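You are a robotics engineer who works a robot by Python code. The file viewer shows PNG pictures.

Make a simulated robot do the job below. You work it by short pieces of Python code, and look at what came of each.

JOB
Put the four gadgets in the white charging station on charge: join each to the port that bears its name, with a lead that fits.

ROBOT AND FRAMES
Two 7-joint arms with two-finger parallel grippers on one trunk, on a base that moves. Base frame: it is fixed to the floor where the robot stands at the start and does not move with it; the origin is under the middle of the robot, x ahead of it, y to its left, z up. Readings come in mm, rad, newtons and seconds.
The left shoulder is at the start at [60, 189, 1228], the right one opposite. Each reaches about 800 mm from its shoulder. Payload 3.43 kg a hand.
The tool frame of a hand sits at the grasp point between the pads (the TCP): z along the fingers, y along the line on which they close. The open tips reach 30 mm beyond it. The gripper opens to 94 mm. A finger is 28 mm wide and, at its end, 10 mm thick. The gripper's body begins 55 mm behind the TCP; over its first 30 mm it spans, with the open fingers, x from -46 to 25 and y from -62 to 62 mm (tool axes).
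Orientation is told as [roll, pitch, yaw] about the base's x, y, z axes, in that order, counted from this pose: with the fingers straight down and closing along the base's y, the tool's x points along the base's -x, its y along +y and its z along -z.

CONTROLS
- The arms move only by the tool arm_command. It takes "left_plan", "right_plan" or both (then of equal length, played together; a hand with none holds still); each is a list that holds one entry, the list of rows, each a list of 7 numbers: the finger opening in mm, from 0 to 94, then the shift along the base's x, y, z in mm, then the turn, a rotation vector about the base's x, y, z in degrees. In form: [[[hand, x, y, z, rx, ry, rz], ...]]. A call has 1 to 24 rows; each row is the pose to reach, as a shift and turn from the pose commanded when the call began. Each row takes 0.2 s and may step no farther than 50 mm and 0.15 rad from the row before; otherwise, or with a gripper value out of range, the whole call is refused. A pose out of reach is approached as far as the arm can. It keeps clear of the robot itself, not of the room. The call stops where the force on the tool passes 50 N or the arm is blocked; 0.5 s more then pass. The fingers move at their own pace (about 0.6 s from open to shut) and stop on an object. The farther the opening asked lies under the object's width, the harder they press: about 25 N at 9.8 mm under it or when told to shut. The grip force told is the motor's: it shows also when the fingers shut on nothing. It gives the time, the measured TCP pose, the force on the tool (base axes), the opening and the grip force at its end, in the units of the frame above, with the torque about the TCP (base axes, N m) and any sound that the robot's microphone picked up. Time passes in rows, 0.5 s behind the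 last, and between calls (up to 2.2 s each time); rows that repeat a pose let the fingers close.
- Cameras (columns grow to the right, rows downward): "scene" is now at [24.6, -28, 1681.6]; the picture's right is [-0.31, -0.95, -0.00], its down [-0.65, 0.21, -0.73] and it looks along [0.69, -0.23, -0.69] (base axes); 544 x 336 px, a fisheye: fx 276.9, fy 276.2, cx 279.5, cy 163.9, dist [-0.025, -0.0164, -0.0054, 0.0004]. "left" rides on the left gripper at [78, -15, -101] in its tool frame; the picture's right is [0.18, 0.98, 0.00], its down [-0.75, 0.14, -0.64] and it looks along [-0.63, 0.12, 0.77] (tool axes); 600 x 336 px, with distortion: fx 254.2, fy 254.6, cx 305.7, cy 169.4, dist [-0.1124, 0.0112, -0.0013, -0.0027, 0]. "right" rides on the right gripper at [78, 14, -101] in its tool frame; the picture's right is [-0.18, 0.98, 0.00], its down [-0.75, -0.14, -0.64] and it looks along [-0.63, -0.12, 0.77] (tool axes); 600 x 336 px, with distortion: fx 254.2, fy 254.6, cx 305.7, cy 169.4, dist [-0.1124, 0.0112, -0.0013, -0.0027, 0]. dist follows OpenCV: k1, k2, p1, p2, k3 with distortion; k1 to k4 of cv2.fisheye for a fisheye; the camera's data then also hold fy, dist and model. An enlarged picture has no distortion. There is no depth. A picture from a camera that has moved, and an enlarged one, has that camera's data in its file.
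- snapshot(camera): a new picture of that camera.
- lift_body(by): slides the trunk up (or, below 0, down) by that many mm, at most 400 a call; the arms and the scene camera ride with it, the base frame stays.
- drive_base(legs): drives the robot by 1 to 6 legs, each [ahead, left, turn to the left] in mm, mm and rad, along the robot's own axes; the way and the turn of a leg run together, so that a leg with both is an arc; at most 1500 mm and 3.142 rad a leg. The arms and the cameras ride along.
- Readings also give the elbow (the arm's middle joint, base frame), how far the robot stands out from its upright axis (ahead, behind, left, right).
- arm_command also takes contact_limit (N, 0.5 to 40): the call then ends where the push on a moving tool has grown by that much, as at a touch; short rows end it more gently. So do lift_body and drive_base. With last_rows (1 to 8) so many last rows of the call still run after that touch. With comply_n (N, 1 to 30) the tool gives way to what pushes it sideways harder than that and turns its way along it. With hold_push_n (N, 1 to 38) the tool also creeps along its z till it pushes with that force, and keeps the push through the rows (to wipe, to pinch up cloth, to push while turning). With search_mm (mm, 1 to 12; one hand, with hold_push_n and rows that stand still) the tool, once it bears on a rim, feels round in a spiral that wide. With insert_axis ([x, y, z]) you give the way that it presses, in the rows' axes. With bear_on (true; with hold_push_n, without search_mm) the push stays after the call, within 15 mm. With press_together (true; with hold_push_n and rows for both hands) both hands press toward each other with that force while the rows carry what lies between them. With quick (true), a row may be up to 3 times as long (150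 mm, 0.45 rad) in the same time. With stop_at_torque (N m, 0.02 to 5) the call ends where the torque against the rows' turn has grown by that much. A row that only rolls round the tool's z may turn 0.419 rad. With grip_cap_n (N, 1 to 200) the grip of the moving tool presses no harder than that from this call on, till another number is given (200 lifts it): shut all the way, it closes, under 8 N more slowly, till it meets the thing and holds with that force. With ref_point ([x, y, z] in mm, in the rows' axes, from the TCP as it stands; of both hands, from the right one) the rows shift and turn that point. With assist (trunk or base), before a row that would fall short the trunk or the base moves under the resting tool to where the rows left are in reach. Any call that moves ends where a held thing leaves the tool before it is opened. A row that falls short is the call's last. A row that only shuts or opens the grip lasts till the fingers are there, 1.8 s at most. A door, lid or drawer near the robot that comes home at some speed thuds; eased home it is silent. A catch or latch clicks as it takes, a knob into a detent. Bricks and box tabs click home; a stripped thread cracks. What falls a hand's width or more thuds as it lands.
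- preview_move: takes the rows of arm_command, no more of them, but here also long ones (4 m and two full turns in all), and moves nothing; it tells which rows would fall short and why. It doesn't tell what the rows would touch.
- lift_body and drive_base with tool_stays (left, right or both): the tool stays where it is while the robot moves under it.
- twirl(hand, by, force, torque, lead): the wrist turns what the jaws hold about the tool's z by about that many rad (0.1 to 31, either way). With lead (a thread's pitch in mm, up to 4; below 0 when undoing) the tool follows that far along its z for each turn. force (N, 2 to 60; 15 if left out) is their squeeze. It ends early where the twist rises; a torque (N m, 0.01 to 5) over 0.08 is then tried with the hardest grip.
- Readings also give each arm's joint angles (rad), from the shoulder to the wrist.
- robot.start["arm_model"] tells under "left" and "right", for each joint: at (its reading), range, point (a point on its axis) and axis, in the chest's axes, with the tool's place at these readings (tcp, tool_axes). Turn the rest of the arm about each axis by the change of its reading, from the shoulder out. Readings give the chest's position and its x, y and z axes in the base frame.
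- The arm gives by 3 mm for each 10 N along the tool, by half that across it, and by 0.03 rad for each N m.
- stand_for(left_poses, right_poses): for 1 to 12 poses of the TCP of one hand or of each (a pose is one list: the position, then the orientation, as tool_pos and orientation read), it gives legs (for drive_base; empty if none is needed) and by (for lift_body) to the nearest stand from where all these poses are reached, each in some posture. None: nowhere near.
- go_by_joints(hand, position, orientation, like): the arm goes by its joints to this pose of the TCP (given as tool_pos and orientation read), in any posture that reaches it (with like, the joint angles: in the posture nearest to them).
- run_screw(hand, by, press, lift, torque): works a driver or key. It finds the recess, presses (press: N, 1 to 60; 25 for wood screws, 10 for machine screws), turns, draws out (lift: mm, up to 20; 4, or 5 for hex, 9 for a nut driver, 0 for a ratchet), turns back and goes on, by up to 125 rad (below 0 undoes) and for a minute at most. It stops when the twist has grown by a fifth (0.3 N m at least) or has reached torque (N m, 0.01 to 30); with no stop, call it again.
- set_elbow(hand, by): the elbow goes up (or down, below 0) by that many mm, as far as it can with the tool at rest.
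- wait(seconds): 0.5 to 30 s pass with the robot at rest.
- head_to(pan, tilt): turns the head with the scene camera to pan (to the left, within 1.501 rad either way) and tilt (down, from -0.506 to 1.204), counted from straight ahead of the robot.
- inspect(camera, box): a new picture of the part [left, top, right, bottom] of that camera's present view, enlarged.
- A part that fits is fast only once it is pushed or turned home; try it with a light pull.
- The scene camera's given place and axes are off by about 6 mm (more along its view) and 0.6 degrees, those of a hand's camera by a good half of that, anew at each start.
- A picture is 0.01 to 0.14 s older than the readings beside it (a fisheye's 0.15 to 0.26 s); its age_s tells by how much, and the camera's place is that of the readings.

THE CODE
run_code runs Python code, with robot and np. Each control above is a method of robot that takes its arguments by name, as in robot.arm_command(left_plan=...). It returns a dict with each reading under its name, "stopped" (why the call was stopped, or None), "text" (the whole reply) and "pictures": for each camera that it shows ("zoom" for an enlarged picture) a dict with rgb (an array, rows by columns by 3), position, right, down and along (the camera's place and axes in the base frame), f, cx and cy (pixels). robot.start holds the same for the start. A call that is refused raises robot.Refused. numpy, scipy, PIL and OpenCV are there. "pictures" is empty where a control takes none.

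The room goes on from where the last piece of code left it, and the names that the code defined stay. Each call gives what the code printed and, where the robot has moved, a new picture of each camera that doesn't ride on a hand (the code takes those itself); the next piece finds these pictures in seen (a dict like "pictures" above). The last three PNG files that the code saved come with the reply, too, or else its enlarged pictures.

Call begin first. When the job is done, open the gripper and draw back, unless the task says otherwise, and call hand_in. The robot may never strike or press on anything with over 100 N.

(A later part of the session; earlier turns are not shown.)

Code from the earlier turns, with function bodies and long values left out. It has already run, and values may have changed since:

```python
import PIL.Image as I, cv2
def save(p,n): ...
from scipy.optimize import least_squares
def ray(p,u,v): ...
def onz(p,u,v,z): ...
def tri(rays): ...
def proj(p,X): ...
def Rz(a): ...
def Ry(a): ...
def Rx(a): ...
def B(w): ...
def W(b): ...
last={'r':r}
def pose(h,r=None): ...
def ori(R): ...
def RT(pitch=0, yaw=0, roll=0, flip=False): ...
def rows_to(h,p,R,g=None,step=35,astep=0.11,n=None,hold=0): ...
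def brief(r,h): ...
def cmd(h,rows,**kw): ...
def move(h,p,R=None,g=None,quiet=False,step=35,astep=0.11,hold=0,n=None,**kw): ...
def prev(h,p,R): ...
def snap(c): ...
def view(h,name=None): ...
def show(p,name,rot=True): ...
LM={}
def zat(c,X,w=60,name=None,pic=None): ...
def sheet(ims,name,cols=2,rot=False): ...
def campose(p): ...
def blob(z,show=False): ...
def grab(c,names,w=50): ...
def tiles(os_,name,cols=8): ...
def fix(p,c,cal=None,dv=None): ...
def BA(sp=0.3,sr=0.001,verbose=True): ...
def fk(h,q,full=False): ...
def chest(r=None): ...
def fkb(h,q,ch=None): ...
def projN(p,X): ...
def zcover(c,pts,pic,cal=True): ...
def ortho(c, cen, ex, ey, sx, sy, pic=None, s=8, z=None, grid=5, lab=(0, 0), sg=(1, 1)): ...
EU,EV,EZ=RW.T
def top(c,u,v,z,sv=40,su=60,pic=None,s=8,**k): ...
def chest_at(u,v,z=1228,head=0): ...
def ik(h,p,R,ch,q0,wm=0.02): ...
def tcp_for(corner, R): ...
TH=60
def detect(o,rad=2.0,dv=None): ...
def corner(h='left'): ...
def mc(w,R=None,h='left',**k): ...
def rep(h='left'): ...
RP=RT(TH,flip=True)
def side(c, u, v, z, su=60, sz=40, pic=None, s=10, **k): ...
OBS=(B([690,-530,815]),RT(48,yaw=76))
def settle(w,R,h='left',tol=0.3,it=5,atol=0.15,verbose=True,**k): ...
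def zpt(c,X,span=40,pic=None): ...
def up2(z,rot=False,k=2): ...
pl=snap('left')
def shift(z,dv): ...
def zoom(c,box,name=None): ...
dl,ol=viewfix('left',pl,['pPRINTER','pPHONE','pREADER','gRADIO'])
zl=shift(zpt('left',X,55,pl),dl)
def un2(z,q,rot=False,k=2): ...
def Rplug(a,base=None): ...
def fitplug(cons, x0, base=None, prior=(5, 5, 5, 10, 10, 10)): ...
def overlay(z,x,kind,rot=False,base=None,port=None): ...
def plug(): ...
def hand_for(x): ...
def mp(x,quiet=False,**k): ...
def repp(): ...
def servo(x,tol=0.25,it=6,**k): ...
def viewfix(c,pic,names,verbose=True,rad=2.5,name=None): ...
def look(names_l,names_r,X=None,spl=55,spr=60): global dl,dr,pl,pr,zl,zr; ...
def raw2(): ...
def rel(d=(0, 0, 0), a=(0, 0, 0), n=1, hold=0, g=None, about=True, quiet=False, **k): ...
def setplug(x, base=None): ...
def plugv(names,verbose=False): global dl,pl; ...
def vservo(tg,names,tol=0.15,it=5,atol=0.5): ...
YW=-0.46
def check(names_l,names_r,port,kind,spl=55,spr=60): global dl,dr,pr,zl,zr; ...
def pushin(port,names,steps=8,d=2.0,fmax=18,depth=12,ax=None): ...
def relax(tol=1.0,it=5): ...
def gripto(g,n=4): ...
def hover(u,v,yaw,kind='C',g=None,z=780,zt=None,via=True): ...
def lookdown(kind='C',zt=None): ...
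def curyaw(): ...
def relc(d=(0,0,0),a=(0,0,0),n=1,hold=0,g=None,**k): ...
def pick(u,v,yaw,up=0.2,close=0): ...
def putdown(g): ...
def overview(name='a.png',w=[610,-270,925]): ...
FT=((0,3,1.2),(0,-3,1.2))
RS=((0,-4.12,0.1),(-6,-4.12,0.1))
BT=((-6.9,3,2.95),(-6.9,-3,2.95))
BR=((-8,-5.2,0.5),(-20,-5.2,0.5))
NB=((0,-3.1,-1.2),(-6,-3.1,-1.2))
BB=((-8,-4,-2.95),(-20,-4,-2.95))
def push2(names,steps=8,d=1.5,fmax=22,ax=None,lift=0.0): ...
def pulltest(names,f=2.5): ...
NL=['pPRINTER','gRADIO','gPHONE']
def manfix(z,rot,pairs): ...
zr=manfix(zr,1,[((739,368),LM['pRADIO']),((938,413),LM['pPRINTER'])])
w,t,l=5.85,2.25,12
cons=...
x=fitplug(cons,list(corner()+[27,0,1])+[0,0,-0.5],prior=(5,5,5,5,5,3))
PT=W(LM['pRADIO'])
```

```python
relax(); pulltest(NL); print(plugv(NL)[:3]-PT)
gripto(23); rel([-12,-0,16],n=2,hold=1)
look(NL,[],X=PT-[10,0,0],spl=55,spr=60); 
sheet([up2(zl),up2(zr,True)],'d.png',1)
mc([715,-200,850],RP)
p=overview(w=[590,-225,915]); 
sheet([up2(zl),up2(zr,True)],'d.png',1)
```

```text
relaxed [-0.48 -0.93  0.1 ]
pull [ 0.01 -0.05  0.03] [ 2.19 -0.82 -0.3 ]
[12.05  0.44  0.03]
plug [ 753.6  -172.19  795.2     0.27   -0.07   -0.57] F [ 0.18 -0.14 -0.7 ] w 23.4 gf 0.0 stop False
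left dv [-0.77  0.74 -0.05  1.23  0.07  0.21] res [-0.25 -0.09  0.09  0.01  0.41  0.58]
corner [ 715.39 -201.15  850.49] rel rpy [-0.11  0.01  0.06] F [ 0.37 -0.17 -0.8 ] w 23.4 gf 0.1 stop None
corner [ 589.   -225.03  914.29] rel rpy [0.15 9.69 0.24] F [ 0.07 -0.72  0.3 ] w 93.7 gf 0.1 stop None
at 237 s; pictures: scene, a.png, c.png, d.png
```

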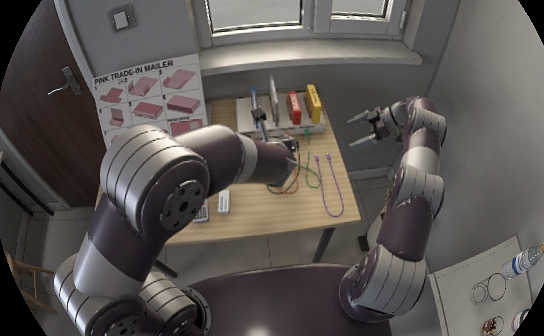

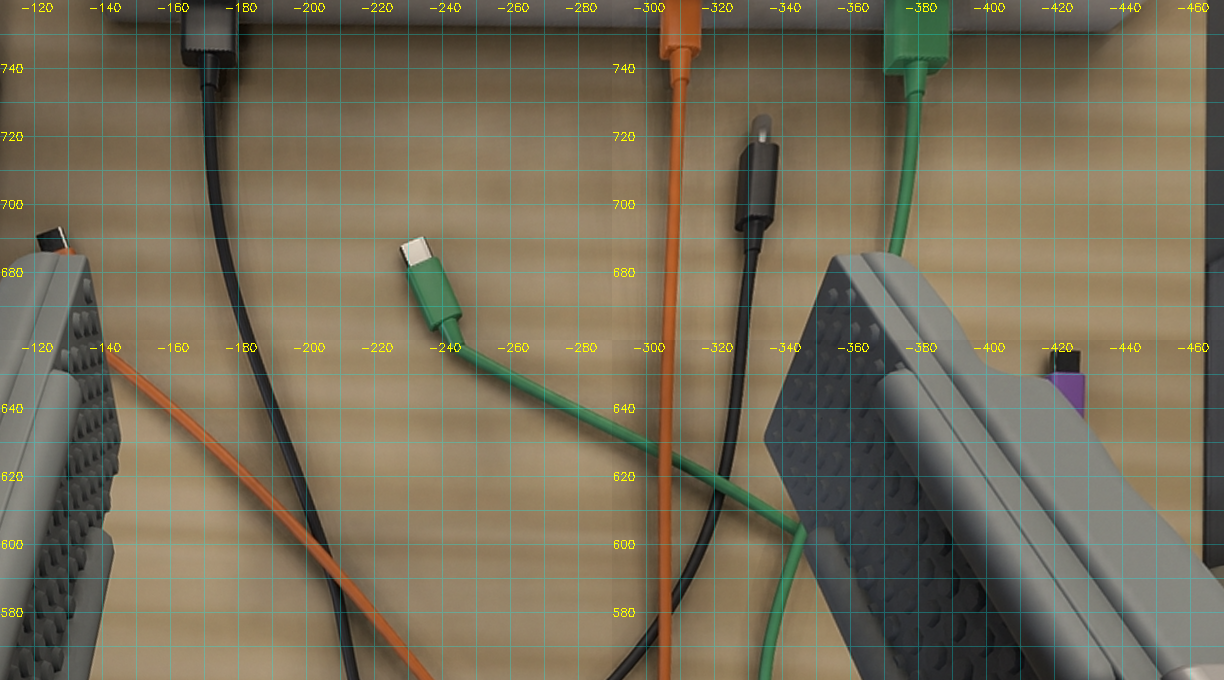

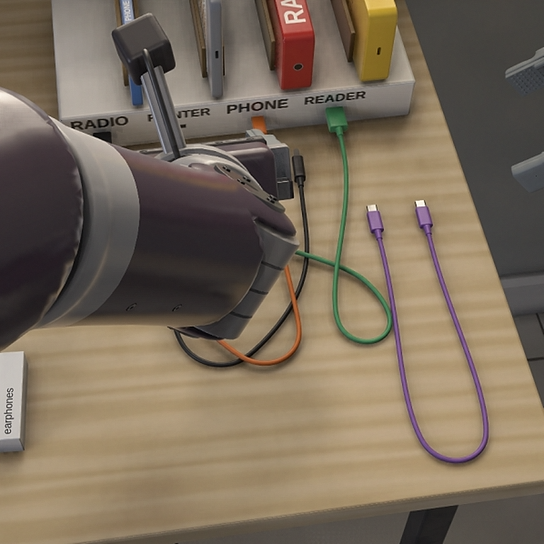

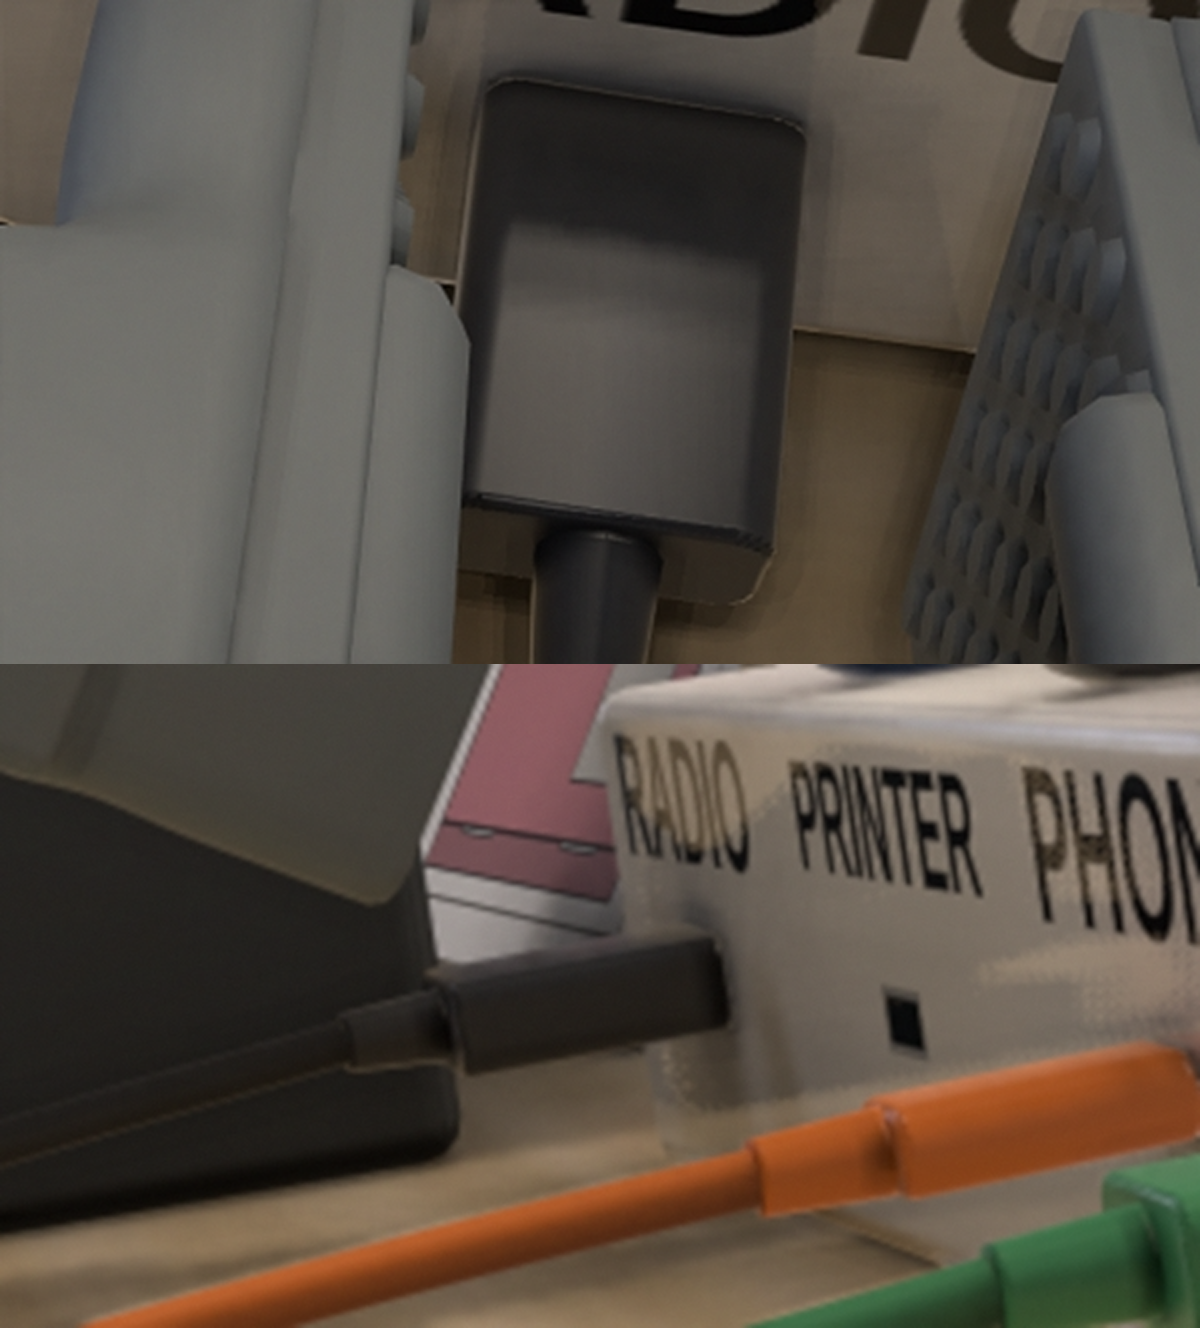

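```python
hover(669.5,-241,24,'C')
```

```text
corner [ 669.38 -241.66  780.54] rel rpy [ 0.03 -0.16 23.92] F [-0.21  1.06  0.5 ] w 21.5 gf 0.1 stop None
[-0.801, 0.747, 0.906, 0.892, 1.609, -0.951, 2.44]
at 242 s; pictures: scene, b.png, a.png
```

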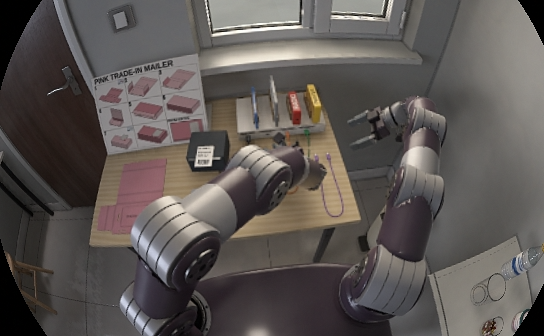

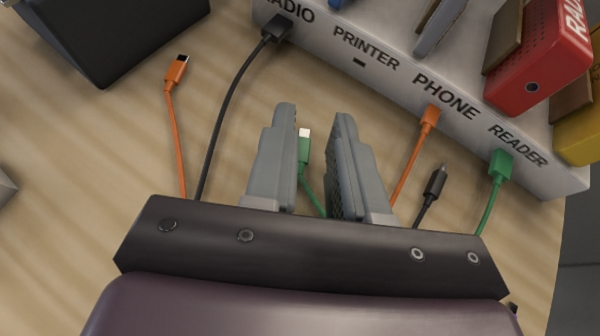

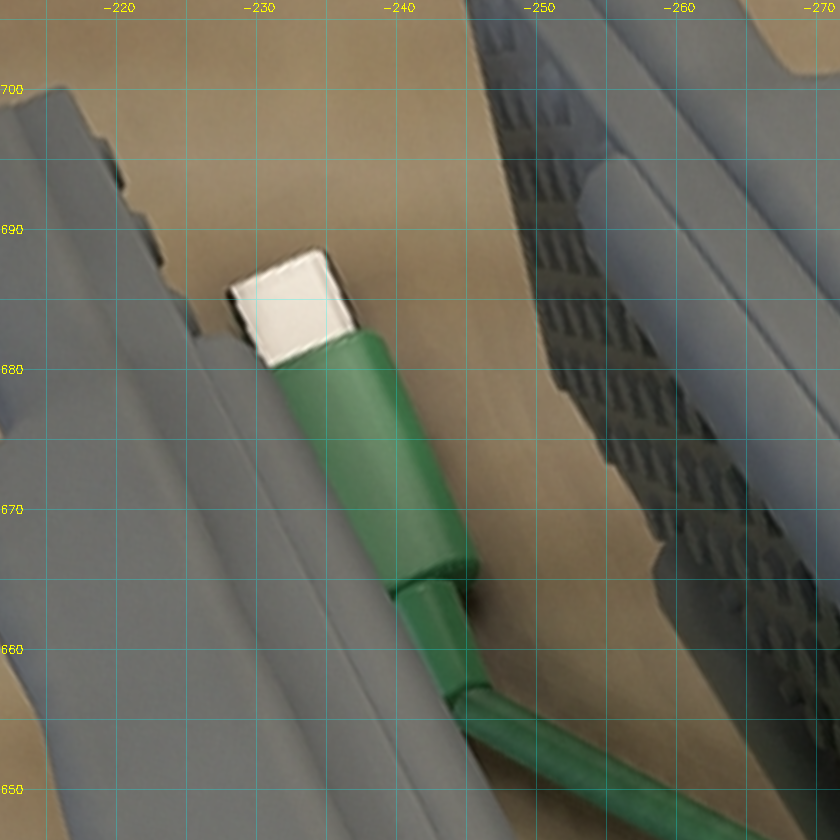

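```python
pick(668.6,-240.0,24.7)
relc([0,0,18],n=2,hold=1); rep()
mc([708,-274,781],RT(TH,yaw=4,flip=True),step=12,hold=1,contact_limit=5)
putdown(18)
p=snap('left'); save(p,'d.png')
# move the observer a little farther out
r=move('right',OBS[0]+B([0,-40,0]),OBS[1])
mc([690,-280,835],RP)
hover(637,-383,-2,'C')
I.open('d.png').save('d.png')
```

```text
corner [ 670.29 -239.43  763.12] rel rpy [ 0.06 -0.1  24.94] F [-0.48  0.7   0.9 ] w 21.5 gf 0.3 stop stopped in row 11 (left hand): the force on the tool changed by as much as was asked; the commanded pose now lies on the row's line, as far along as the tool got
   > stopped in row 11 (left hand): the force on the tool changed by as much as was asked; the commanded pose now lies on the row's line, as far along as the tool got
corner [ 669.75 -239.64  763.13] rel rpy [-0.32  0.18 24.87] F [ 0.52 -0.5   0.7 ] w 9.3 gf 25.5 stop None
corner [ 669.19 -238.32  780.93] rel rpy [-0.32  0.18 24.87] F [-0.25 -0.26 -0.3 ] w 9.3 gf 25.1 stop None
corner [ 707.12 -274.52  781.71] rel rpy [ 0.23 -0.39  4.27] F [ 0.21  0.57 -0.1 ] w 9.3 gf 25.1 stop None
corner [ 707.93 -274.58  764.05] rel rpy [ 0.17 -0.5   3.6 ] F [-0.07 -0.39  1.4 ] w 9.3 gf 25.0 stop stopped in row 11 (left hand): the force on the tool changed by as much as was asked; the commanded pose now lies on the row's line, as far along as the tool got
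   > stopped in row 11 (left hand): the force on the tool changed by as much as was asked; the commanded pose now lies on the row's line, as far along as the tool got
right W [ 689.4 -568.8  814. ] rpy [ -0.06 -47.9   76.26] F [ 0.68  0.38 -0.2 ] w 94.0 gf 0.1 stop None
   > right joints allow a turn about the tool's z of: [1.92, -4.189]
corner [ 689.66 -279.28  835.54] rel rpy [-0.09 -0.16  0.17] F [-0.44  0.39 -0.2 ] w 18.1 gf 0.1 stop None
corner [ 638.45 -381.3   780.02] rel rpy [ 0.    0.24 -1.86] F [-0.59  0.11  0.4 ] w 21.4 gf 0.0 stop None
[-0.96, 0.78, 0.89, 0.827, 1.403, -0.777, 2.393]
at 260 s; pictures: scene, b.png, a.png, d.png
```

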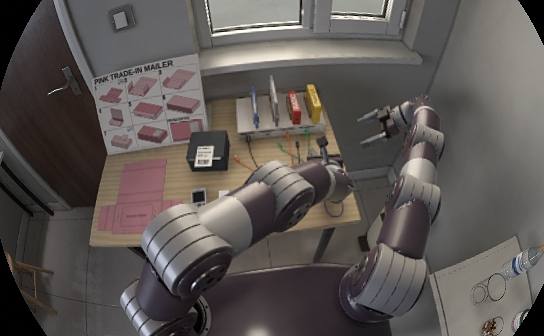

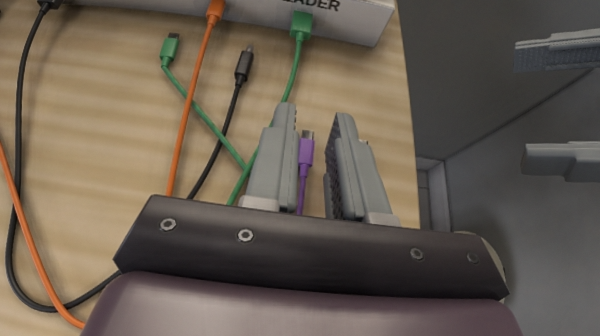

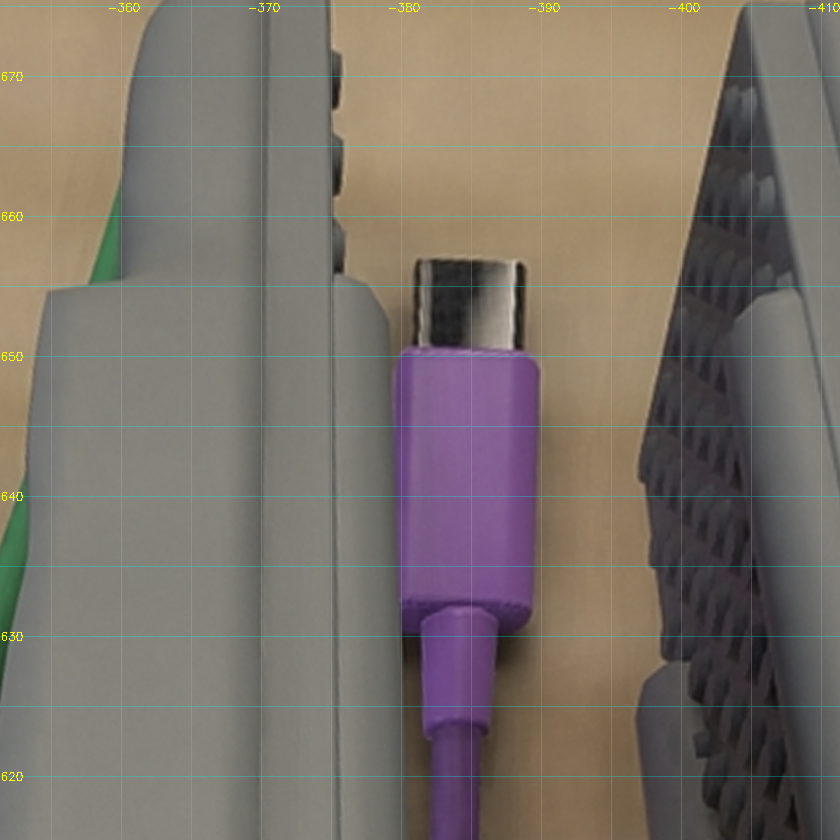

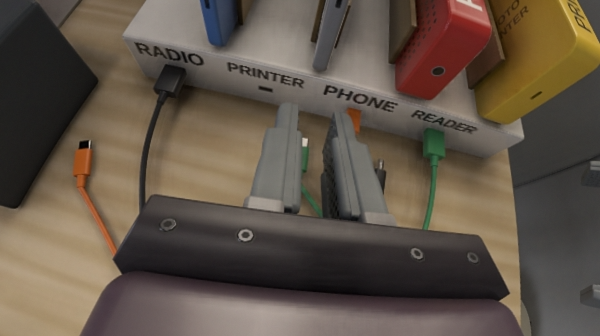

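```python
pick(635.9,-384.3,-1.3)
relc([0,0,25],n=2,hold=1); rep()
mc([650,-375,835],RP,step=20)
mc([705,-240,835],RP,step=18)
mc([721,-240,780],RT(TH,yaw=-0.5,flip=True),step=12,hold=1,contact_limit=5)
r=move('right',OBS[0]+B([0,10,12]),OBS[1],hold=1)
NL=['gPHONE','gRADIO','gREADER']
look(NL+['pPRINTER'],[],X=corner()+[22,0,1],spl=45,spr=55); raw2(); tiles(list(enumerate(viewfix('left',pl,NL+['pPRINTER'])[1])),'c.png',4)
```

```text
corner [ 633.8  -385.33  764.27] rel rpy [ 0.    0.07 -1.97] F [-0.48 -0.93  0.  ] w 21.3 gf 0.0 stop stopped in row 11 (left hand): the force on the tool changed by as much as was asked; the commanded pose now lies on the row's line, as far along as the tool got
   > stopped in row 11 (left hand): the force on the tool changed by as much as was asked; the commanded pose now lies on the row's line, as far along as the tool got
corner [ 633.82 -385.21  764.27] rel rpy [ 0.06  0.07 -1.99] F [ 0.4  -1.09  0.8 ] w 9.7 gf 24.7 stop None
corner [ 636.48 -386.99  787.63] rel rpy [ 0.12  0.18 -1.89] F [0.12 0.08 0.1 ] w 9.7 gf 25.1 stop None
corner [ 648.37 -374.59  836.99] rel rpy [-0.06  0.01 -0.12] F [ 0.62 -1.03 -0.3 ] w 9.7 gf 25.2 stop None
corner [ 705.63 -237.95  833.89] rel rpy [-0.11  0.01 -0.16] F [-0.57  0.21  0.4 ] w 9.7 gf 24.6 stop None
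corner [ 720.3  -241.12  780.59] rel rpy [-0.06  0.01 -0.24] F [-0.32  0.47  0.4 ] w 9.7 gf 24.9 stop None
right W [ 690.99 -520.36  827.8 ] rpy [ -0.29 -47.96  76.26] F [ 0.65 -0.33  0.4 ] w 94.0 gf 0.0 stop None
   > right joints allow a turn about the tool's z of: [2.094, -3.84]
left dv [-0.24 -0.19  0.13 -1.6   0.09 -0.93] res [-0.03 -0.67  0.1  -0.04 -0.75  0.64  0.06  0.07]
left dv [-0.25 -0.19  0.13 -1.58  0.11 -0.92] res [-0.02 -0.69  0.1  -0.04 -0.75  0.65  0.06  0.07]
at 273 s; pictures: scene, a.png, b.png, c.png
```

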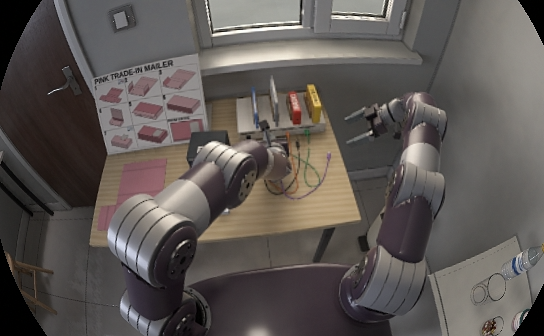

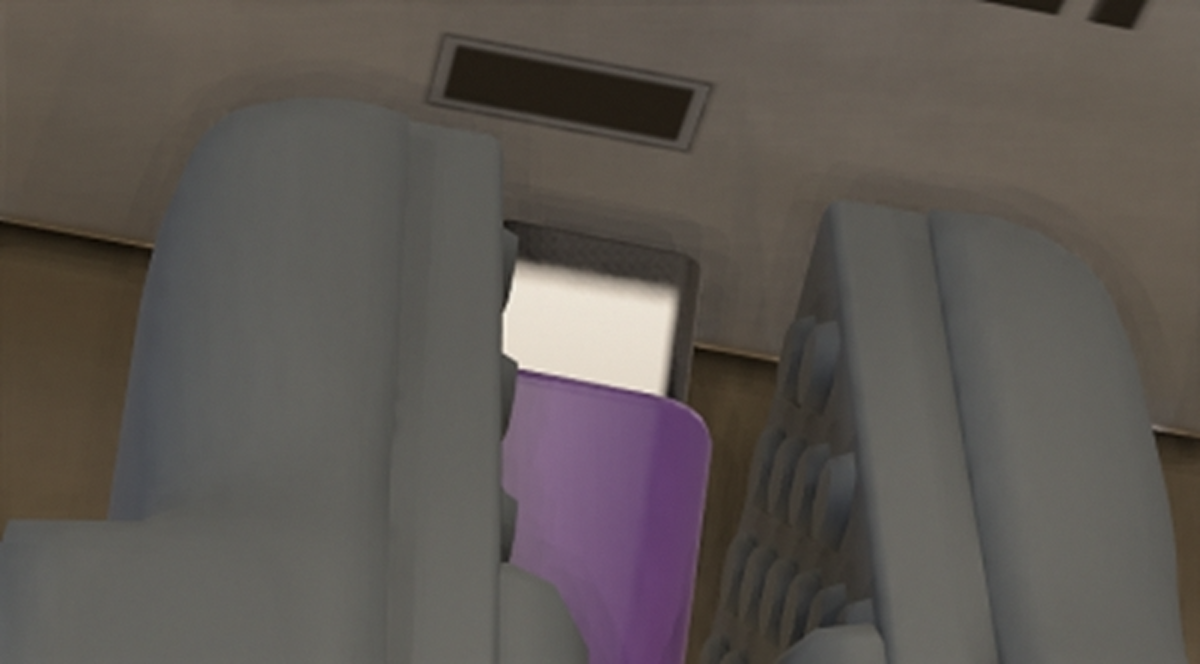

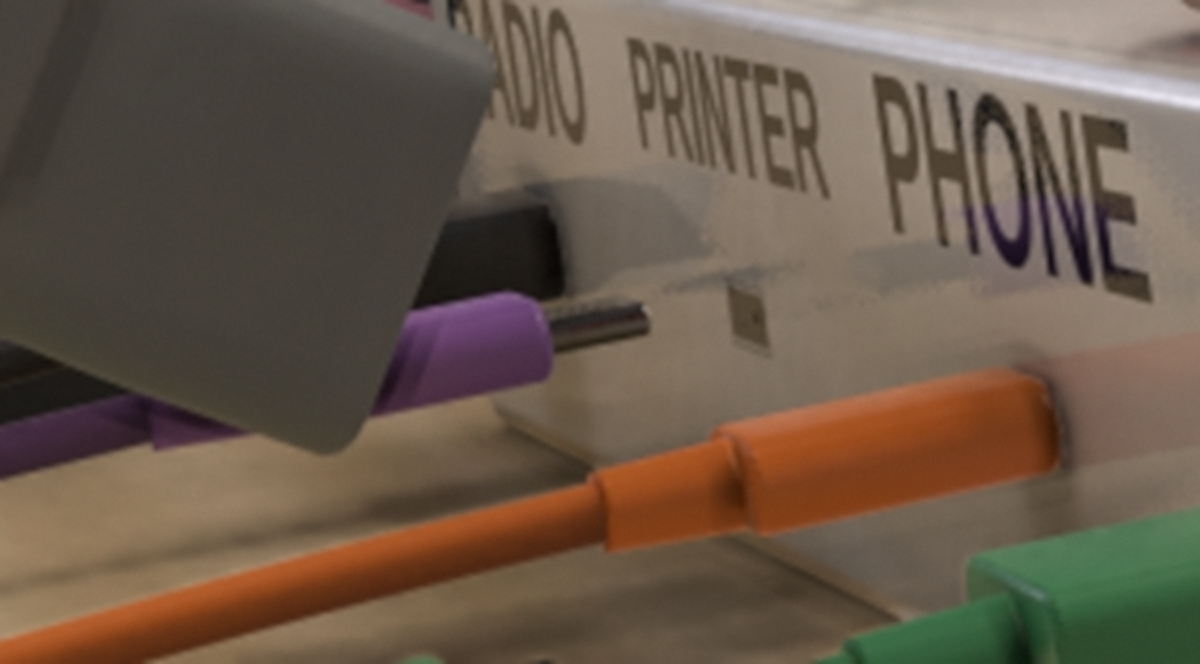

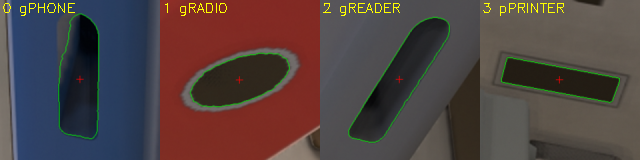

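```python
P4=np.array([W(LM[n]) for n in ['pRADIO','pPRINTER','pPHONE','pREADER']]); co=np.polyfit(P4[:,1],P4[:,0],1)
FN=B([1,-co[0],0]); FN/=np.linalg.norm(FN); FP=LM['pPRINTER']
def onface(z,uv,P0=None):
    o,d=ray(z,*uv); P0=FP if P0 is None else P0; return o+d*((P0-o)@FN)/(d@FN)
_det=detect
def detect(o,rad=2.0,dv=None):
    return _det(o,6.0 if o['name'].startswith('pO') else rad,dv)
def face(c,v,z,sv,sz,pic=None,s=8,u=None,**k):
    u=np.polyval(co,v) if u is None else u
    return ortho(c,B([u,v,z]),-np.cross([0,0,1],FN),EZ,sv,sz,pic,s,lab=(v,z),sg=(-1,1),**k)[0]
I.fromarray(np.vstack([face('left',-185,788,80,30,pl,s=12),face('left',-305,788,80,30,pl,s=12)])).save('a.png')
zr=manfix(zr,1,[((748,317),LM['pPRINTER'])])
cons=[(zl,0,(510,221),*FT),(zl,0,(680,253),*FT),(zl,0,(699,280),*RS),(zl,0,(688,395),*RS),(zl,0,(520,369),*BT),(zl,0,(660,395),*BT),(zl,0,(711,455),*BR),(zl,0,(686,660),*BR),
(zr,1,(650,320),(0,-4.12,0)),(zr,1,(556,353),*NB),(zr,1,(645,335),*NB),(zr,1,(372,416),*BB),(zr,1,(538,381),*BB)]
x=fitplug(cons,list(corner()+[24,0,2])+[0,0,-0.5],prior=(5,5,5,5,5,3)); setplug(x)
sheet([overlay(zl,x,'C',port=LM['pPRINTER']),overlay(zr,x,'C',True,port=LM['pPRINTER'])],'b.png',1)
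```

```text
manfix [-1.59 -0.18 -2.11] [-0. -0.]
plug [ 745.38 -241.57  781.55   -2.58   -0.59   -1.18] res [-0.2  -0.07  0.07 -0.02  0.23  0.34 -0.03  0.03  0.31  0.09 -0.01  0.01  0.09  0.2 ]
at 273 s; pictures: a.png, b.png
```

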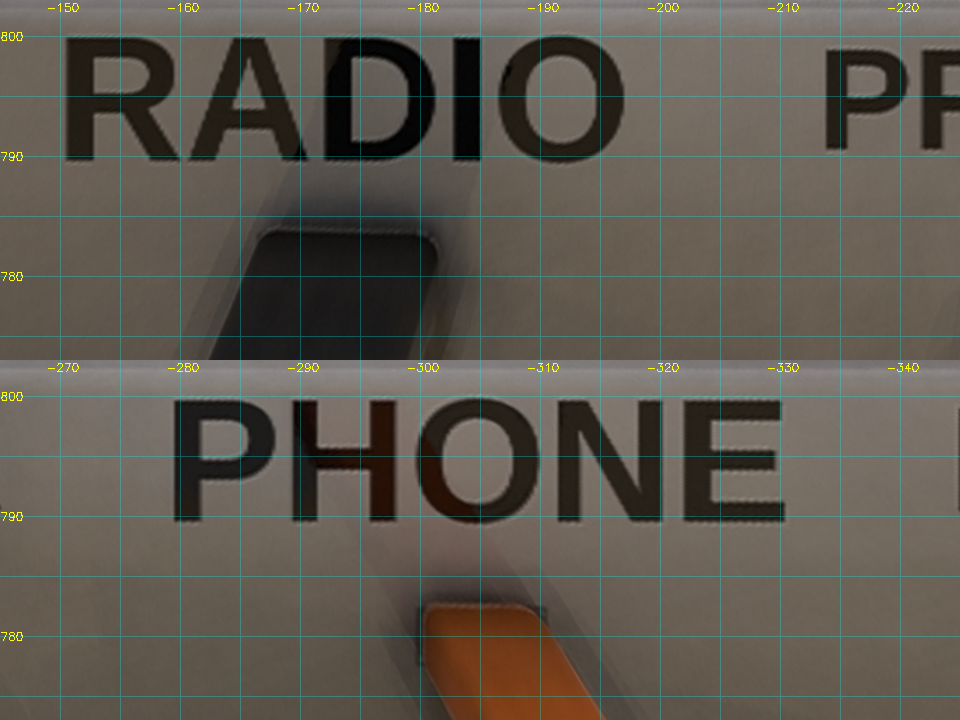

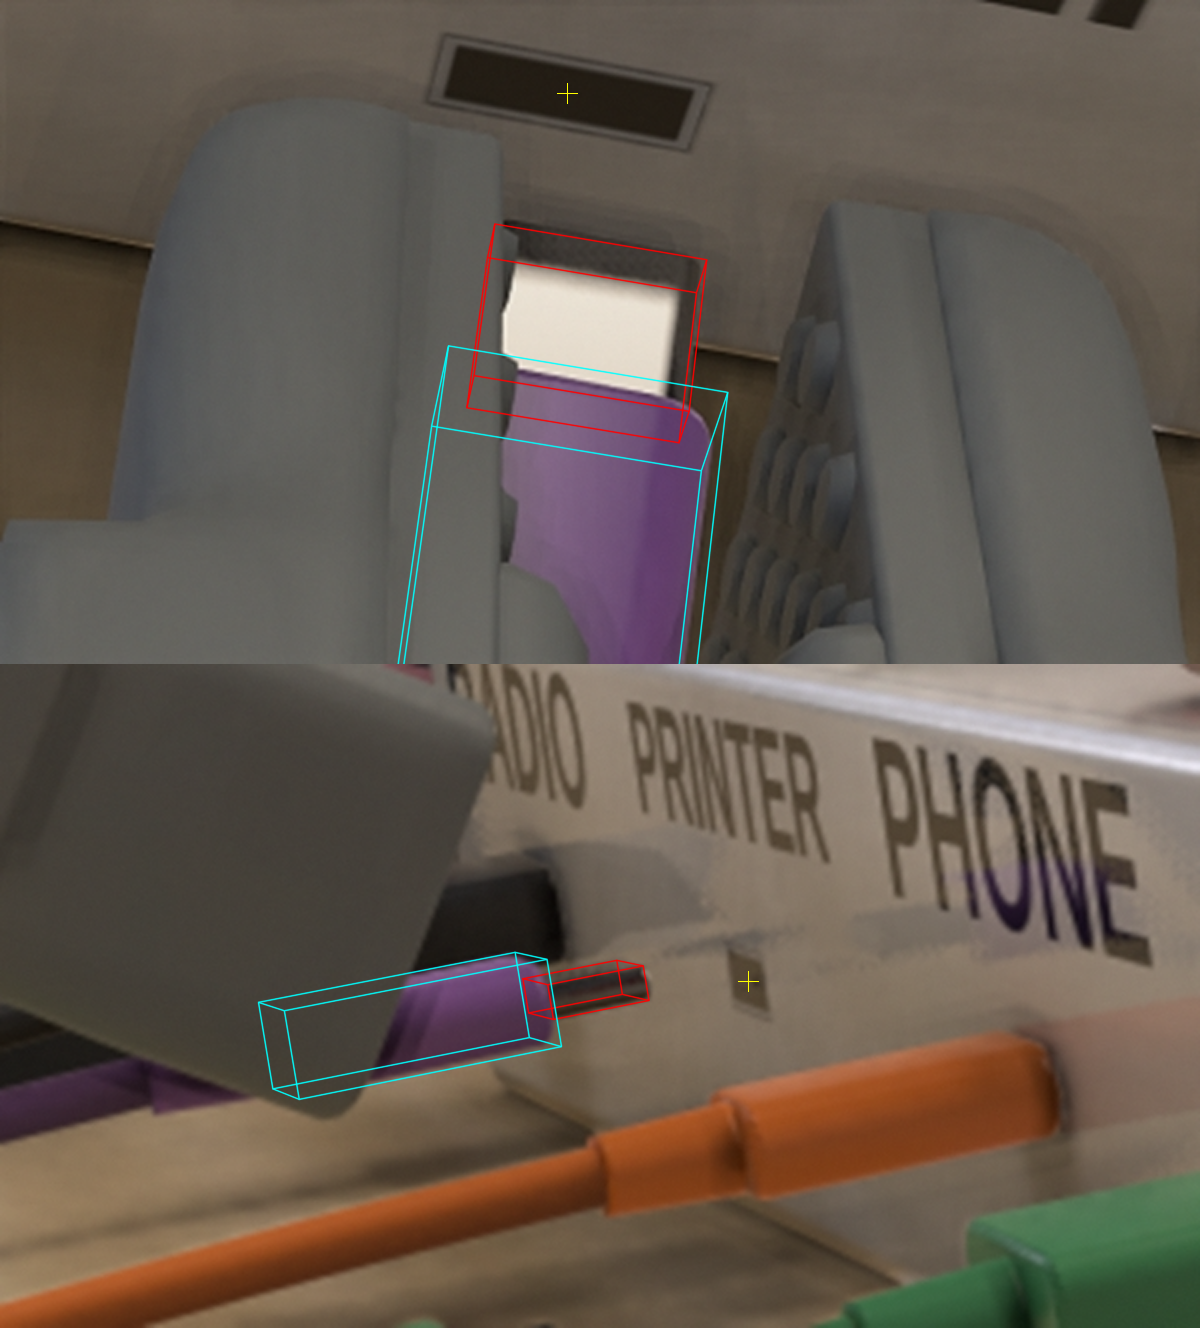

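```python
for n,v in [('pO1',-191.7),('pO2',-304.8)]:
    LM[n]=B([np.polyval(co,v),v,794.6]); o=dict(cam='left',name=n,z=zat('left',LM[n],50,pic=fix(pl,'left'))); detect(o)
    LM[n]=onface(fix(o['z'],'left',dv=dl),o['uv']); print(n,W(LM[n]),o['area'])
NL=['pO1','pO2','gRADIO']
PT=W(LM['pPRINTER']); print(PT, plugv(NL,True))
vservo([PT[0]-3,PT[1],PT[2]+0.1,0,0,YW],NL,atol=1.0,tol=0.25,it=4)
check(NL,['pPRINTER'],'pPRINTER','C',45,50)
```

```text
pO1 [ 754.27 -192.1   794.6 ] 61.61883474249574
pO2 [ 753.36 -305.54  794.51] 54.416730640587
left dv [-0.29 -0.32  0.21 -0.86  0.12 -0.4 ] res [-0.03  0.02  0.04  0.01  0.01  0.  ]
[ 753.89 -239.98  779.73] [ 745.34 -241.53  781.61   -2.54   -0.59   -1.16]
  e [ 5.55  1.55 -1.79  2.54  0.59  0.69]
  e [-0.06  0.36 -0.12  0.11  0.2   0.19]
  e [-0.02  0.06 -0.08  0.12  0.22  0.2 ]
plugv [ 750.91 -240.04  779.91   -0.12   -0.22   -0.66] to port [ 2.98  0.06 -0.18]
at 275 s; pictures: scene, a.png
```

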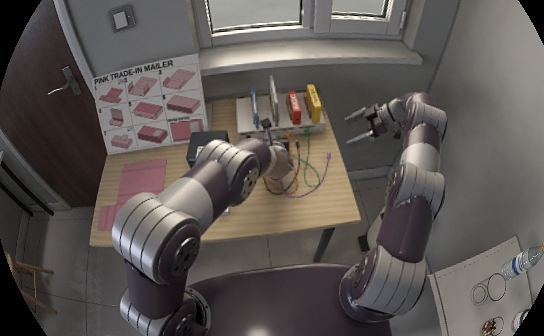

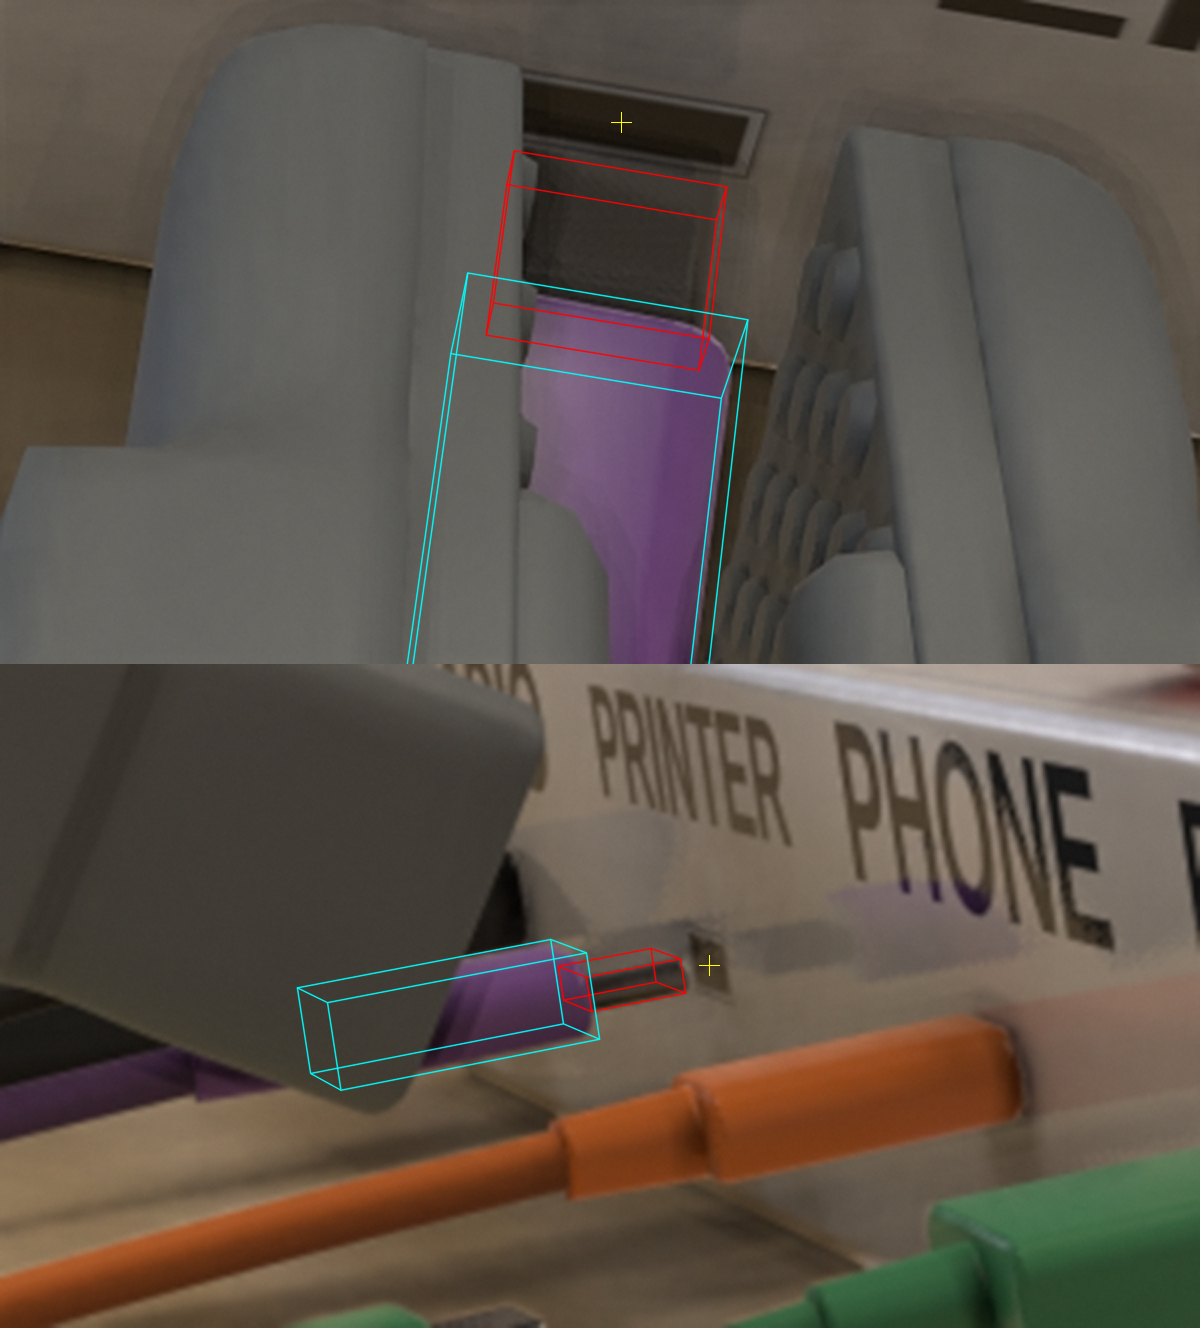

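```python
pushin('pPRINTER',NL,steps=10,d=1.5,fmax=13.5,depth=6.3,ax=[1,-0.008,0.04])
check(NL,[],'pPRINTER','C',45,50)
```

```text
depth [-2.43 -0.11  0.26] ang [ 0.08  0.39 -0.65] F [-0.36  0.27 -0.4 ] w 9.7 []
depth [-1.19 -0.03  0.13] ang [-0.05 -0.01 -0.68] F [ 0.08 -0.12  0.3 ] w 9.7 []
depth [-0.59  0.02  0.21] ang [-0.05  0.32 -0.7 ] F [-2.32  0.13 -1.8 ] w 9.7 []
depth [0.76 0.02 0.15] ang [-0.11  0.02 -0.62] F [-5.77  0.68  0.4 ] w 9.7 []
depth [1.16 0.   0.12] ang [-0.12  0.09 -0.64] F [-7.87  0.87  0.6 ] w 9.7 []
depth [ 1.25 -0.15  0.25] ang [ 0.1   0.63 -0.67] F [-8.66  1.02  0.3 ] w 9.7 []
depth [ 2.09 -0.35  0.31] ang [ 0.16  0.64 -0.62] F [-10.53   0.25   0.4 ] w 9.7 []
depth [ 3.16 -0.21  0.16] ang [-0.08  0.6  -0.8 ] F [-13.78  -0.77  -0.3 ] w 9.7 []
plugv [ 757.04 -240.18  779.88   -0.08    0.6    -0.8 ] to port [-3.16  0.21 -0.16]
at 282 s; pictures: scene, a.png
```

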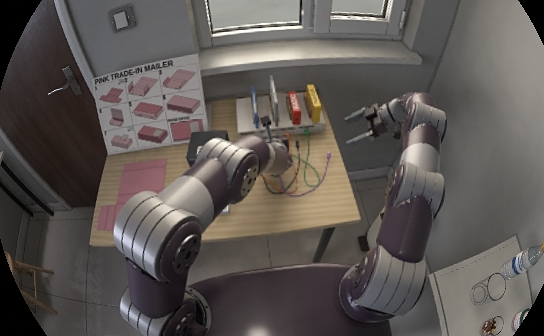

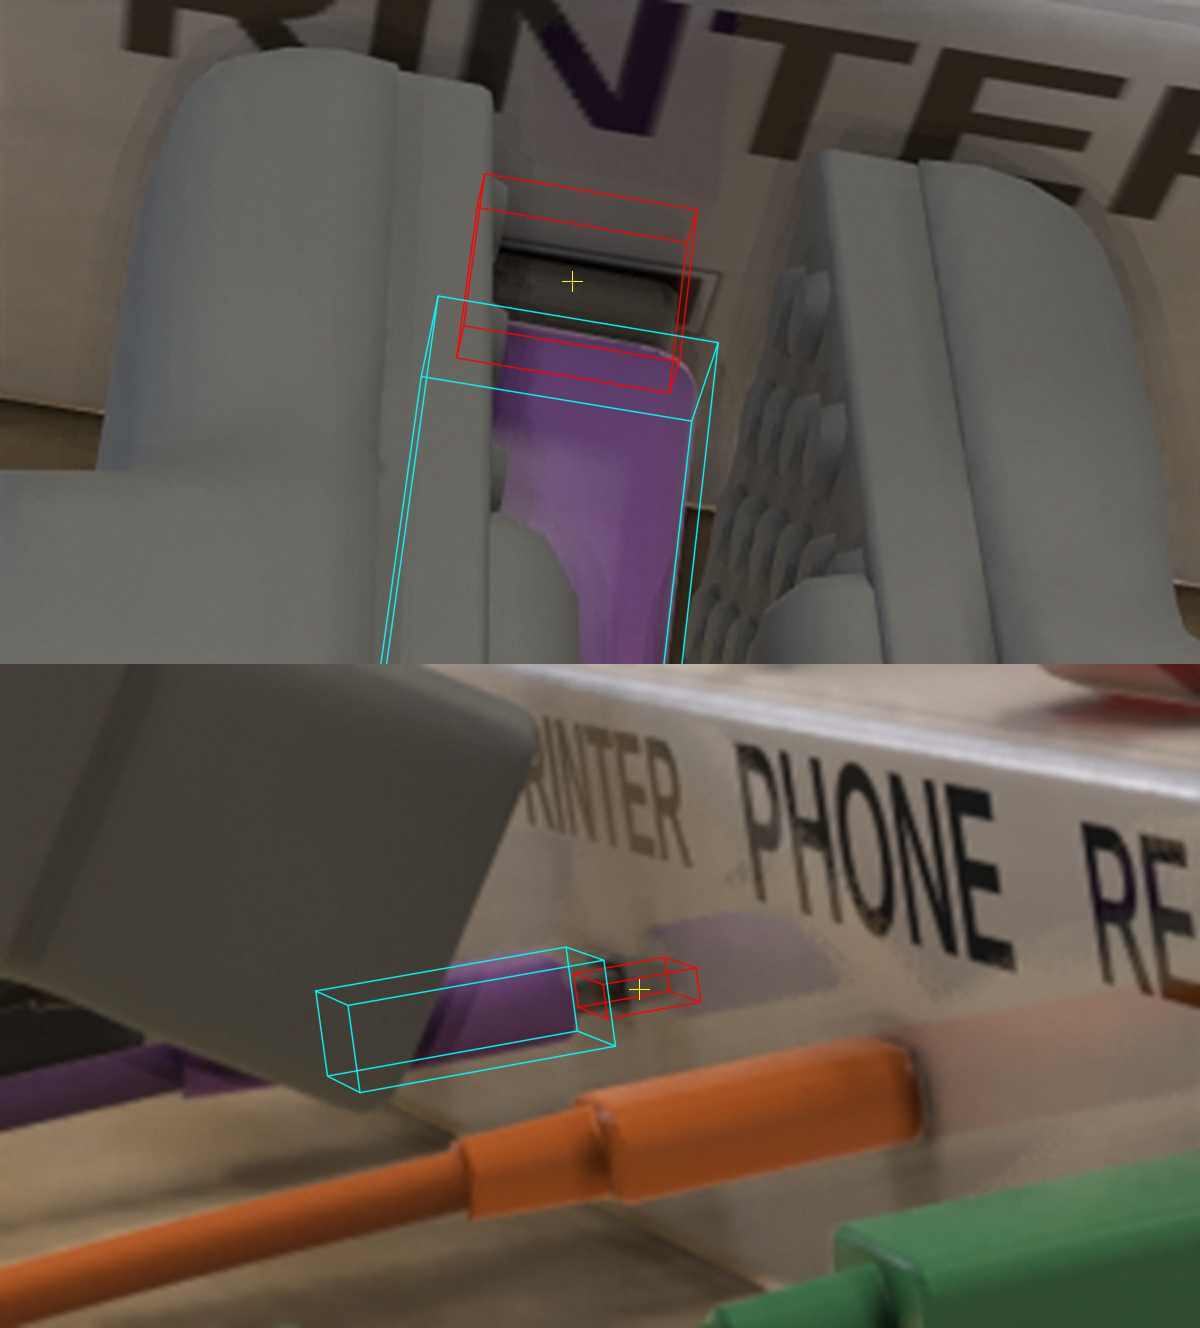

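```python
pushin('pPRINTER',NL,steps=7,d=1.5,fmax=19,depth=6.3,ax=[1,-0.008,0.0])
check(NL,[],'pPRINTER','C',45,50)
```

```text
depth [ 3.32 -0.2   0.16] ang [-0.08  0.66 -0.83] F [-14.38  -1.26  -0.1 ] w 9.7 []
depth [ 6.62 -0.11  0.29] ang [-0.03  0.93 -0.82] F [-12.02  -1.71  -1.6 ] w 9.7 []
depth [ 7.02 -0.07  0.22] ang [-0.1   0.69 -0.78] F [-15.96  -2.08   0.2 ] w 9.6 []
plugv [ 760.91 -240.05  779.95   -0.1     0.69   -0.78] to port [-7.02  0.07 -0.22]
at 285 s; pictures: scene, a.png
```

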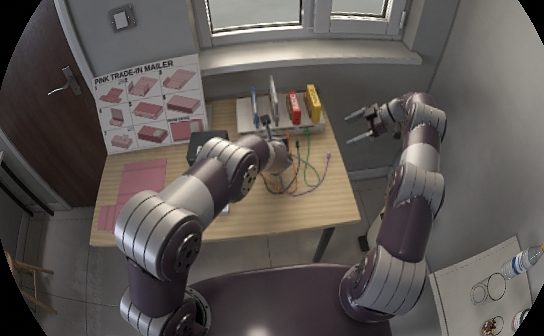

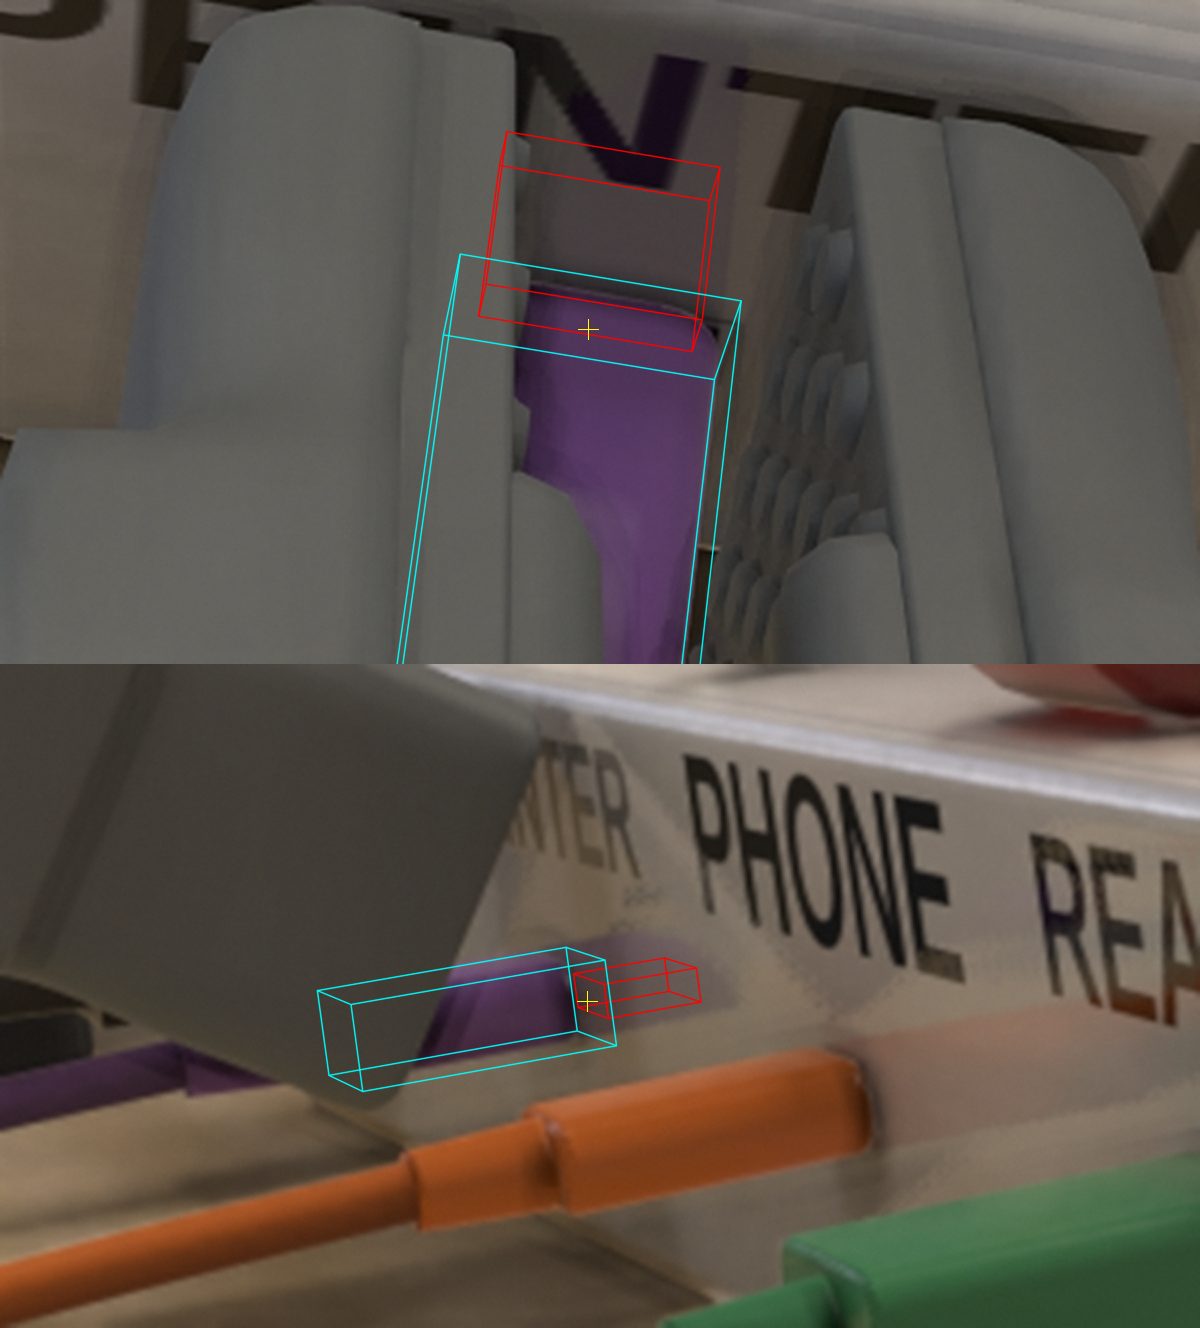

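```python
pushin('pPRINTER',NL,steps=1,d=1.0,fmax=19,depth=7.3,ax=[1,-0.008,0.0])
relax(); pulltest(NL); print(plugv(NL)[:3]-PT)
gripto(18); rel([-14,0,16],n=2,hold=1)
look(NL,[],X=PT-[10,0,0],spl=55,spr=70); 
p=overview(w=[590,-200,915]); 
sheet([up2(zl),up2(zr,True)],'d.png',1)
```

```text
depth [ 7.13 -0.18  0.16] ang [-0.08  0.77 -0.78] F [-17.62  -1.16   0.  ] w 9.6 []
relaxed [-0.34 -0.75 -0.1 ]
pull [-0.05  0.02  0.07] [ 2.38  0.77 -1.7 ]
[ 7.16 -0.19  0.38]
plug [ 748.33 -237.37  795.33    0.06   -0.14   -0.63] F [-0.37 -0.34 -0.6 ] w 17.5 gf 0.1 stop False
left dv [ 0.19 -0.57  0.41 -0.25 -2.1  -2.15] res [ 0.06 -0.01 -0.19 -0.17  0.17  0.16]
corner [ 591.18 -198.94  914.53] rel rpy [ 0.15  9.92 -0.34] F [-0.44  0.39  0.1 ] w 94.1 gf 0.1 stop None
at 298 s; pictures: scene, a.png, c.png, d.png
```

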